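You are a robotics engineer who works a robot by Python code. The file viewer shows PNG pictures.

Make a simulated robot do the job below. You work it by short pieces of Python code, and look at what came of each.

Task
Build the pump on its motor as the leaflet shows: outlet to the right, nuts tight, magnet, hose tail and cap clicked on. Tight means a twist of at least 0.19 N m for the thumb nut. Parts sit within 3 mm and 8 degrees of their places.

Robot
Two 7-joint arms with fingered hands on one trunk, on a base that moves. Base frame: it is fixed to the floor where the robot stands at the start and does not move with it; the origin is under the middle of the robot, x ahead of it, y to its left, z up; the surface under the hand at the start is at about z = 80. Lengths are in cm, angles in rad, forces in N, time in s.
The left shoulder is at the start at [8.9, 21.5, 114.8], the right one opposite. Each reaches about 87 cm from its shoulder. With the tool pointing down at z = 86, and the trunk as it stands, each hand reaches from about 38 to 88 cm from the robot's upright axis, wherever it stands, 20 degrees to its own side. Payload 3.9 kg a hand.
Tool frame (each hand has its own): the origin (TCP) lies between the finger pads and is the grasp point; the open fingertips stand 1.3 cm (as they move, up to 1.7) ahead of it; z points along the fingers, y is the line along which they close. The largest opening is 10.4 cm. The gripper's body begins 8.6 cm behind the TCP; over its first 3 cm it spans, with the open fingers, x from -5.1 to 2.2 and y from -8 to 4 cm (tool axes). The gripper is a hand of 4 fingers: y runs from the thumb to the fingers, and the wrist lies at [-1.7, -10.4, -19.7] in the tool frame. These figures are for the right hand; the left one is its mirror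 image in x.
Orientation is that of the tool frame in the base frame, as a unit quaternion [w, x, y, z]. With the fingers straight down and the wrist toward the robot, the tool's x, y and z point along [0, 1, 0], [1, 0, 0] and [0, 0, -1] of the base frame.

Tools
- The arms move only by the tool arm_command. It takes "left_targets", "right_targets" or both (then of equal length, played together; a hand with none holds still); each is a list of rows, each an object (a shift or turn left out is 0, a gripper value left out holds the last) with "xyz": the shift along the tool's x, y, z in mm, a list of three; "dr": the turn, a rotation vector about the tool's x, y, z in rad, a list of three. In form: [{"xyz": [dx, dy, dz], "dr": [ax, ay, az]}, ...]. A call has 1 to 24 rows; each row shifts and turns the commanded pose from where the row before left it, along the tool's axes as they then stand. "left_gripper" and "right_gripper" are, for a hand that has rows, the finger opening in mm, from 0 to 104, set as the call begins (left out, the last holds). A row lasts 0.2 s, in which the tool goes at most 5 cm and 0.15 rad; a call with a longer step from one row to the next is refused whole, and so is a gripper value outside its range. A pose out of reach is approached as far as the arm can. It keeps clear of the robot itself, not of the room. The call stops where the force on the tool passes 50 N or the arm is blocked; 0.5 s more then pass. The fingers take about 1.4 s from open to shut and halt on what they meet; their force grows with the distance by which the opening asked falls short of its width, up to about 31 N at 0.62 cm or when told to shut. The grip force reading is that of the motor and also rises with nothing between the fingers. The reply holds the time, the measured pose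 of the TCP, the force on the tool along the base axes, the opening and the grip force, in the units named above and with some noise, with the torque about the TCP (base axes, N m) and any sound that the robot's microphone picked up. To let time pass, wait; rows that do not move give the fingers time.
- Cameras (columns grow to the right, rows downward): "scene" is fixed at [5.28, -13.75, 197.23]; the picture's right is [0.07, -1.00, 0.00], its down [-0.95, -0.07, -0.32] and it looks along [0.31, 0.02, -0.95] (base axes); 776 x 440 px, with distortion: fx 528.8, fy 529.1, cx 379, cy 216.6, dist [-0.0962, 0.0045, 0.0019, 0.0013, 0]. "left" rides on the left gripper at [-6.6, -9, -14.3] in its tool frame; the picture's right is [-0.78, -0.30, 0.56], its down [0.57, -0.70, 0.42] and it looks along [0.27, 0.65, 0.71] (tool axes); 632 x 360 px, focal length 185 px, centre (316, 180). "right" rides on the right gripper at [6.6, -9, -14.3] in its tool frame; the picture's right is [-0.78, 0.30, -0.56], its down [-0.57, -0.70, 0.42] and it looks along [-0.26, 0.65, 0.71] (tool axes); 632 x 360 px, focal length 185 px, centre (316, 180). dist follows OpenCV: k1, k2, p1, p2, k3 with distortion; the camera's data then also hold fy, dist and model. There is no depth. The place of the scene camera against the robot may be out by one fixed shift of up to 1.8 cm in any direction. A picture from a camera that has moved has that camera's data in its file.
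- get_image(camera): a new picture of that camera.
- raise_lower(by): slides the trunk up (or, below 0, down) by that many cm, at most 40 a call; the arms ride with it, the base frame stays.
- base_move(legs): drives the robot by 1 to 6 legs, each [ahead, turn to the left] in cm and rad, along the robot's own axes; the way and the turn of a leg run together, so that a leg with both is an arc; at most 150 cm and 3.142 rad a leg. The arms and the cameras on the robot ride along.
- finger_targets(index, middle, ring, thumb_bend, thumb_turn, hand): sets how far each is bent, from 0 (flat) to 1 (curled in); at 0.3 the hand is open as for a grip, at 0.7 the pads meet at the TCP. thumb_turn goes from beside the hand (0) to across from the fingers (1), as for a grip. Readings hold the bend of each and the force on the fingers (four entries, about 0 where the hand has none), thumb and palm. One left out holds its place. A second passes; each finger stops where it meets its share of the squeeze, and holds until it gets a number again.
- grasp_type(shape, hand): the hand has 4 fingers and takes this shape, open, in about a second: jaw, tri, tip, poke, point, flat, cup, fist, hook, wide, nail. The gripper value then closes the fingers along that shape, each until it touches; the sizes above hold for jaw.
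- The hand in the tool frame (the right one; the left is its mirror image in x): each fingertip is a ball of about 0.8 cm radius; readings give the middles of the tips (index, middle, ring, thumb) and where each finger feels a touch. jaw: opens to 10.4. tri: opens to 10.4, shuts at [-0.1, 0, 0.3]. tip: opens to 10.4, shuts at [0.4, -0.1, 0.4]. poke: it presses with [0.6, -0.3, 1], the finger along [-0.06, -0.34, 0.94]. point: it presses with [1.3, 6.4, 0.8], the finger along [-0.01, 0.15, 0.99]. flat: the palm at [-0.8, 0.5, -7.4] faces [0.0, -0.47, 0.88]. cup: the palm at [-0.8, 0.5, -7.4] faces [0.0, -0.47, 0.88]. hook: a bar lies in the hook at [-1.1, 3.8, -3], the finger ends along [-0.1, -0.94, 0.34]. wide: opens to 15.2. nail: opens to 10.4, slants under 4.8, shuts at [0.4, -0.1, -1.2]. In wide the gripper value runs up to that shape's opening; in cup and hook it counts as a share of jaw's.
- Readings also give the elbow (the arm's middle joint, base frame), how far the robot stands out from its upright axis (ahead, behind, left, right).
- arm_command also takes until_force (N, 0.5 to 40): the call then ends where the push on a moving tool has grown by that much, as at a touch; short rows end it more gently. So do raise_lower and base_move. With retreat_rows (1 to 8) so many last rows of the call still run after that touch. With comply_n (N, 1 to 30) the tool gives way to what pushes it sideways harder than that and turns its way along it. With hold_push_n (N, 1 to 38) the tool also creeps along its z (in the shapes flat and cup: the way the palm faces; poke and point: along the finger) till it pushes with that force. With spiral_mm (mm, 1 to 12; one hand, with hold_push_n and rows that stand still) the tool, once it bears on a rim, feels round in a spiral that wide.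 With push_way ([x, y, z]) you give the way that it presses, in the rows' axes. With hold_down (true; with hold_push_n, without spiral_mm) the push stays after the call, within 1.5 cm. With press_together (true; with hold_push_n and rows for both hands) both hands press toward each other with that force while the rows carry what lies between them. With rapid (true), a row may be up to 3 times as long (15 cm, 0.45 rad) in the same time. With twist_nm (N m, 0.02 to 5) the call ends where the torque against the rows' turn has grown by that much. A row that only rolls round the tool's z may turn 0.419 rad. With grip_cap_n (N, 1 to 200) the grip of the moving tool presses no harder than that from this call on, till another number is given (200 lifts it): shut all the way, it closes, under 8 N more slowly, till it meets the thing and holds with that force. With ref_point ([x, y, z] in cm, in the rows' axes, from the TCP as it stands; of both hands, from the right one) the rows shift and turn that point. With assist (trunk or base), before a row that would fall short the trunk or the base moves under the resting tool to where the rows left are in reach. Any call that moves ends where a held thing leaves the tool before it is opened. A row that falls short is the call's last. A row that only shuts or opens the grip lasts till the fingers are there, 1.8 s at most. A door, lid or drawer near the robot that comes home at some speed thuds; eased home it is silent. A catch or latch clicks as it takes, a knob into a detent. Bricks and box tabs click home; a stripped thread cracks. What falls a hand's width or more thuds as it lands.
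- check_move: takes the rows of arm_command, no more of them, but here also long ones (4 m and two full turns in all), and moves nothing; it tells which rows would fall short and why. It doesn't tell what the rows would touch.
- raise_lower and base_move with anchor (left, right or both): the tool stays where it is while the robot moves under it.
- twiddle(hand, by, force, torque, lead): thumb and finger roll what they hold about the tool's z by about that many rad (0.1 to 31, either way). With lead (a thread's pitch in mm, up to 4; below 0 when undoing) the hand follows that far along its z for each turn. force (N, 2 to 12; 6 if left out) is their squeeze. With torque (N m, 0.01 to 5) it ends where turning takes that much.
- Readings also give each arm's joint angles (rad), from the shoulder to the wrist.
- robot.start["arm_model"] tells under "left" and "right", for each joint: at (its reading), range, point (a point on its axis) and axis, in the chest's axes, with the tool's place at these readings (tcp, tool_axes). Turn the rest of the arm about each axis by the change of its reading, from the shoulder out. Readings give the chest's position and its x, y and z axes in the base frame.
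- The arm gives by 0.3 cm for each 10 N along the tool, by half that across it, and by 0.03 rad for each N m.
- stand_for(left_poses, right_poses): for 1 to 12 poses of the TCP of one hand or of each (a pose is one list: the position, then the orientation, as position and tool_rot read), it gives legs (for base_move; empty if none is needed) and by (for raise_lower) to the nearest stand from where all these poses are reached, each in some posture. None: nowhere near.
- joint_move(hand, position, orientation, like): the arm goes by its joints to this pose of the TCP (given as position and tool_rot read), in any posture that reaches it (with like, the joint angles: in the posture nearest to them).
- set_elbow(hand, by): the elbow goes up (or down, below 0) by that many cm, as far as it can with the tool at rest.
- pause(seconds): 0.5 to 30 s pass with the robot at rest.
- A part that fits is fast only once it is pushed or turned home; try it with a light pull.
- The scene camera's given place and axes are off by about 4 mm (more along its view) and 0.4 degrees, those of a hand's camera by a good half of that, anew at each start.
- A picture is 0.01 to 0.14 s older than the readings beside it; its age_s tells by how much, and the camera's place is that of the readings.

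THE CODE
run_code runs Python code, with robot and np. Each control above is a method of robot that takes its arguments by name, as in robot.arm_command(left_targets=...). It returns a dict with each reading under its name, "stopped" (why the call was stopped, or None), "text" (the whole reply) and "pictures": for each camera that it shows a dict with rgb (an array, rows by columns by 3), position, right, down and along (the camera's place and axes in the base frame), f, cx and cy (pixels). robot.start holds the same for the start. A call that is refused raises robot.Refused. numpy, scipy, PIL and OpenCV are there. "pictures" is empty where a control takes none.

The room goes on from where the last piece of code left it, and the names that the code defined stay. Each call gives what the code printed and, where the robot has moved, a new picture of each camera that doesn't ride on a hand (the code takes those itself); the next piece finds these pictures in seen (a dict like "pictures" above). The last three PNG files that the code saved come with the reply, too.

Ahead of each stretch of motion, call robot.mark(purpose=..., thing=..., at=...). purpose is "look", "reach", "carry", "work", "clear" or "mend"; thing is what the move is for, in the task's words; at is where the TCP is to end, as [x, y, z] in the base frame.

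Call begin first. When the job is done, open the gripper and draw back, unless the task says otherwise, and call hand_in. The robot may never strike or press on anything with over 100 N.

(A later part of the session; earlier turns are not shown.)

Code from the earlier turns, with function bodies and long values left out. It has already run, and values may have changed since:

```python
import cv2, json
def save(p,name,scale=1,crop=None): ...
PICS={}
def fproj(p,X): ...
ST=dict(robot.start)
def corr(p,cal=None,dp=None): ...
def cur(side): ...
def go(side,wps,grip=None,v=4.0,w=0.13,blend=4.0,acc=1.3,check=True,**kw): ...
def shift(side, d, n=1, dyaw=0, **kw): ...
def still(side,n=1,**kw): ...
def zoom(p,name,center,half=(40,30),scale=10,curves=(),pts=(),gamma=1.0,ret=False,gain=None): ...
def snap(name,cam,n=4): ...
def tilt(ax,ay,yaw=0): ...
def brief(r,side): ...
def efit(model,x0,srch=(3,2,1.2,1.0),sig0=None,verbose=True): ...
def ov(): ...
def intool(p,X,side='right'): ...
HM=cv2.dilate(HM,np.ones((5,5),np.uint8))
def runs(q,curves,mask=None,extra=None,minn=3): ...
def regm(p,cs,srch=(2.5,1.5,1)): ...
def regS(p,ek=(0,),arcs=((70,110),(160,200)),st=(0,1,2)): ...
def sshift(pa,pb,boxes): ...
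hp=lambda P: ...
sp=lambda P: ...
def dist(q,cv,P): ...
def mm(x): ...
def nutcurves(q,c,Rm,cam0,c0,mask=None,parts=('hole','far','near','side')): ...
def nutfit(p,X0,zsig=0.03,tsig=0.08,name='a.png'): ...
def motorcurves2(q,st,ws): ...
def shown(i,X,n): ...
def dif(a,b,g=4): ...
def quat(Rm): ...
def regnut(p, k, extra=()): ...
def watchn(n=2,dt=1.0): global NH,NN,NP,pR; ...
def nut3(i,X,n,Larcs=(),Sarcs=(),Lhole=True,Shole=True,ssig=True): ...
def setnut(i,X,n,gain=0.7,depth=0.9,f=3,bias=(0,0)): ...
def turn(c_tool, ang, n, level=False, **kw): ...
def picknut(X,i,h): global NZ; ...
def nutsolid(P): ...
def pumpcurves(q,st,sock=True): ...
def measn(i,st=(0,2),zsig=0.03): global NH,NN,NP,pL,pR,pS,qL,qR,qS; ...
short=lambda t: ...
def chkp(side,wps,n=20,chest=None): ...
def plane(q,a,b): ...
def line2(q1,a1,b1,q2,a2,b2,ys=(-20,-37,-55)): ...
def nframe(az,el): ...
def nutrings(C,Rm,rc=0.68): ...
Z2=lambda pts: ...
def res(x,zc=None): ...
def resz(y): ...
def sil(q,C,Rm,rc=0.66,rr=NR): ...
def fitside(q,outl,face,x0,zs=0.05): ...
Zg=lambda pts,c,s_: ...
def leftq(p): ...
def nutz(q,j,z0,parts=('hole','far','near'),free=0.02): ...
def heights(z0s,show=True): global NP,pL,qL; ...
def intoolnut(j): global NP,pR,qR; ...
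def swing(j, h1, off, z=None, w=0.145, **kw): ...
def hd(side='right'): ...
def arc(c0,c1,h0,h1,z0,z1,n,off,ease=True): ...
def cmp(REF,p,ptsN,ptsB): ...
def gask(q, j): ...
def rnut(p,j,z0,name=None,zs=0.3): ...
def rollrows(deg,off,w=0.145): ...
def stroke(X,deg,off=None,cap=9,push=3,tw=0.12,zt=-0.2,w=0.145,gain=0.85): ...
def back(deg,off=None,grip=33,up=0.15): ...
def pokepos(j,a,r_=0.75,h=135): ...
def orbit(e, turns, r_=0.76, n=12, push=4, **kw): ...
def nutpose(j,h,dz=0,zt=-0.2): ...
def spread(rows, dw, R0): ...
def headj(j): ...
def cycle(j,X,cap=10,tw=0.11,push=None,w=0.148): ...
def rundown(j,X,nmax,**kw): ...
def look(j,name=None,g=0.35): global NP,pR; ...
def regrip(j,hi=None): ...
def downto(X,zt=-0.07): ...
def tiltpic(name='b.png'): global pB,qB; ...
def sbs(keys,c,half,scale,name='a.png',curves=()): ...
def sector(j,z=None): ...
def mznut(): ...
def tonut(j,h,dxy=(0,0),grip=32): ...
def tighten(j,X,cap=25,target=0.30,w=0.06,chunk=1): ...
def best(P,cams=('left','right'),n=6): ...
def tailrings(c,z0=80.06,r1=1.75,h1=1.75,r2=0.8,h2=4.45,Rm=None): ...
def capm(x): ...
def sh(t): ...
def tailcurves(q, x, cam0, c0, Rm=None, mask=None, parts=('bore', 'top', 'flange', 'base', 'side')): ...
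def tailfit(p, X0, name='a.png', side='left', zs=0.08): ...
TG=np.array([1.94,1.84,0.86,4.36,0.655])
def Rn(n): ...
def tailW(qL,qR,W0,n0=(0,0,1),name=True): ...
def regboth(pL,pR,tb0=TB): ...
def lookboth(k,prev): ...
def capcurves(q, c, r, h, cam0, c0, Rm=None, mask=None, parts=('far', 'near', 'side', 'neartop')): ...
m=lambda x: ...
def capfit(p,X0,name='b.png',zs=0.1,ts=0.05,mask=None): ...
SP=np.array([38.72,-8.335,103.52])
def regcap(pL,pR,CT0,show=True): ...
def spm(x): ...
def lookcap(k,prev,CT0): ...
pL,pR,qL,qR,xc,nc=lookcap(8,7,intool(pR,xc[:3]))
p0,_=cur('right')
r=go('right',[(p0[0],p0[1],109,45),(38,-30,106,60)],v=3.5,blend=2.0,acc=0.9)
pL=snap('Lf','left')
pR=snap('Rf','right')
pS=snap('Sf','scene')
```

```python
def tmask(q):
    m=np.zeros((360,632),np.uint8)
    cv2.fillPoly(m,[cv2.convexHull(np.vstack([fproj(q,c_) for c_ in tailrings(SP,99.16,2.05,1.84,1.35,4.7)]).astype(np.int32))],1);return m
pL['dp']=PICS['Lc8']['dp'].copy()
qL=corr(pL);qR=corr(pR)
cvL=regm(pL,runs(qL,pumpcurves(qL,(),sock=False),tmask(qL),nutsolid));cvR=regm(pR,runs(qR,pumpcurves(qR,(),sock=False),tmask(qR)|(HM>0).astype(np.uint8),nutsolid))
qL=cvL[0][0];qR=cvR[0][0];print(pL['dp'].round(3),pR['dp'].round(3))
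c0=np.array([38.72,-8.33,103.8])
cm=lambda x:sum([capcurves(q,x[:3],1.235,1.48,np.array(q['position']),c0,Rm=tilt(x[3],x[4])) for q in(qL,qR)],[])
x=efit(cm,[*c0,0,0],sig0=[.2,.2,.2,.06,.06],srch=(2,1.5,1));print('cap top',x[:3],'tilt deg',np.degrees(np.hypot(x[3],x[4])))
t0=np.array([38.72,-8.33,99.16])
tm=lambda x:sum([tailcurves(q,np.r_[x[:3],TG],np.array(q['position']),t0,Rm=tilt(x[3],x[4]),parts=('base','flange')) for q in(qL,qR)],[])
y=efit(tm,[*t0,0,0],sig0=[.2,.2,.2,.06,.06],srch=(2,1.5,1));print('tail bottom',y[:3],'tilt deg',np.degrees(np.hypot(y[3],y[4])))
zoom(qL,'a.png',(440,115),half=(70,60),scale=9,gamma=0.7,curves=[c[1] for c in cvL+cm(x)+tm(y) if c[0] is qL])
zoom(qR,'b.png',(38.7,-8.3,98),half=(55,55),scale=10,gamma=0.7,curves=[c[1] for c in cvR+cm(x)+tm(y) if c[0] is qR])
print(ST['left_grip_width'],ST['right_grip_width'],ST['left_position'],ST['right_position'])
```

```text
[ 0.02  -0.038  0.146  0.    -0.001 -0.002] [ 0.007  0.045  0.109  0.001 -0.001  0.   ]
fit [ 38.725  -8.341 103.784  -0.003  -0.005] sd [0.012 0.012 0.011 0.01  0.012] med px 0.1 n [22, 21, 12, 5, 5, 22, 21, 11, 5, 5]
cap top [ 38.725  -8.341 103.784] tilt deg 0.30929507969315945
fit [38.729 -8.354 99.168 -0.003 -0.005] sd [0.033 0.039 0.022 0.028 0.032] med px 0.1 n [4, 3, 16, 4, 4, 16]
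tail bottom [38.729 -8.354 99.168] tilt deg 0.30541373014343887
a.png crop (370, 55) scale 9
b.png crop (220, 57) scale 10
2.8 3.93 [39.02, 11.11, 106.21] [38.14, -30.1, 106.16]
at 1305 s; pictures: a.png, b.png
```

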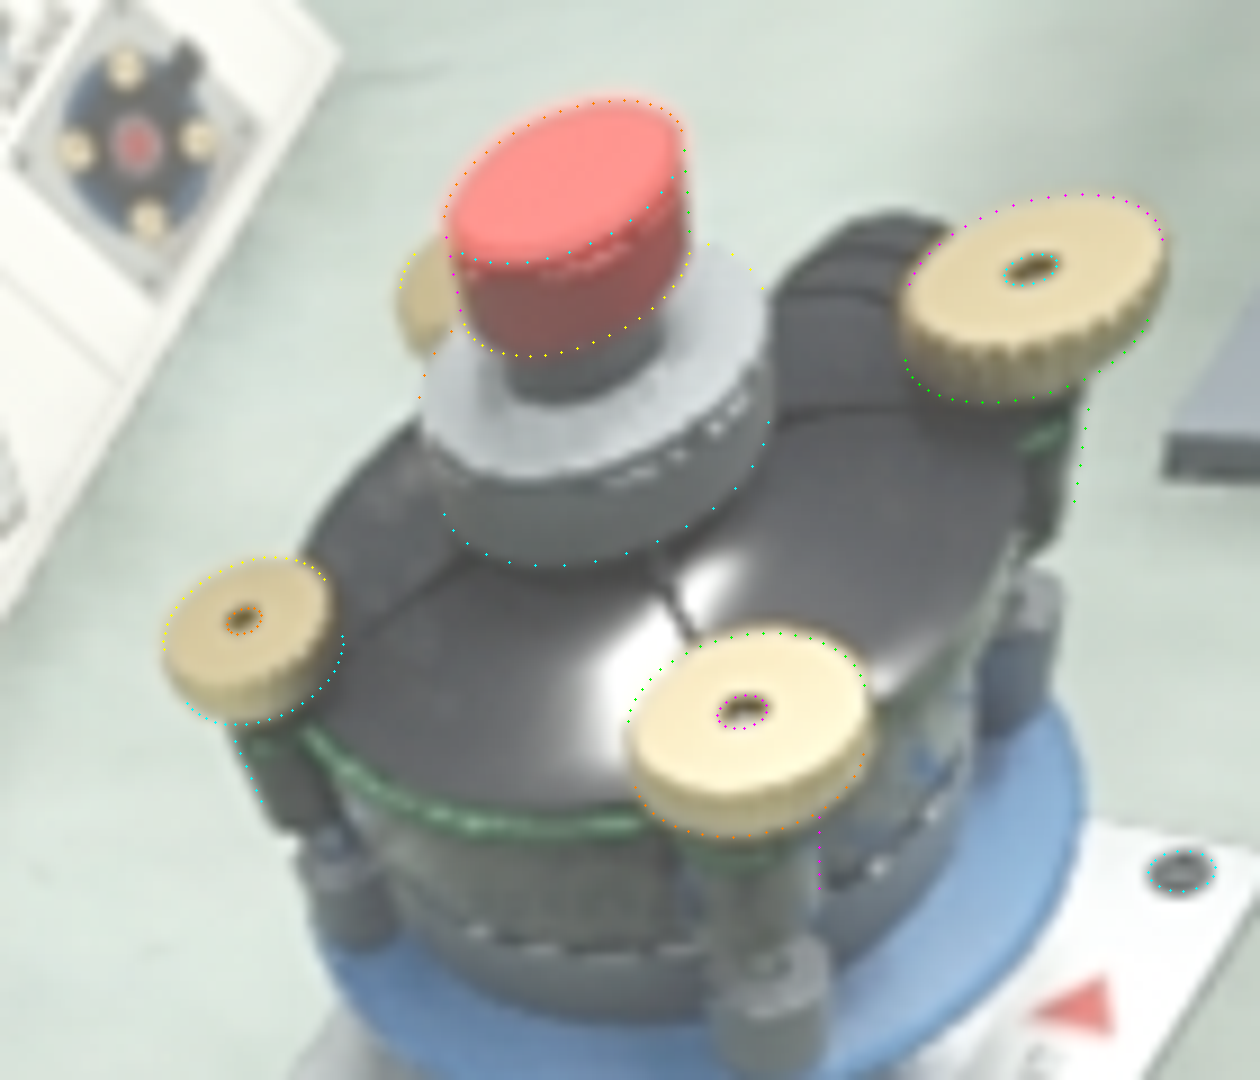

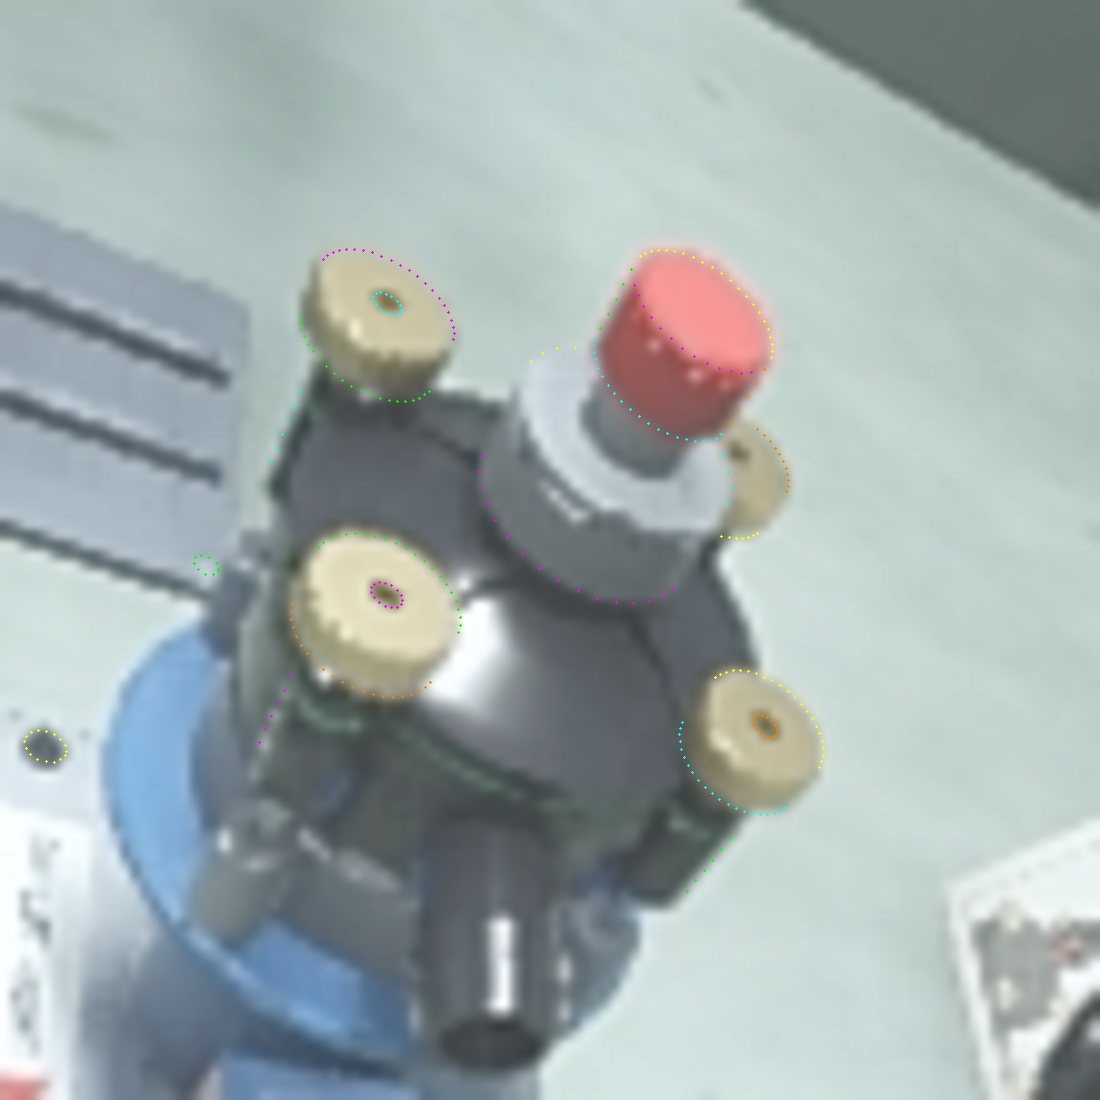

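Request:
hand_in()

```text
Handed in.
```

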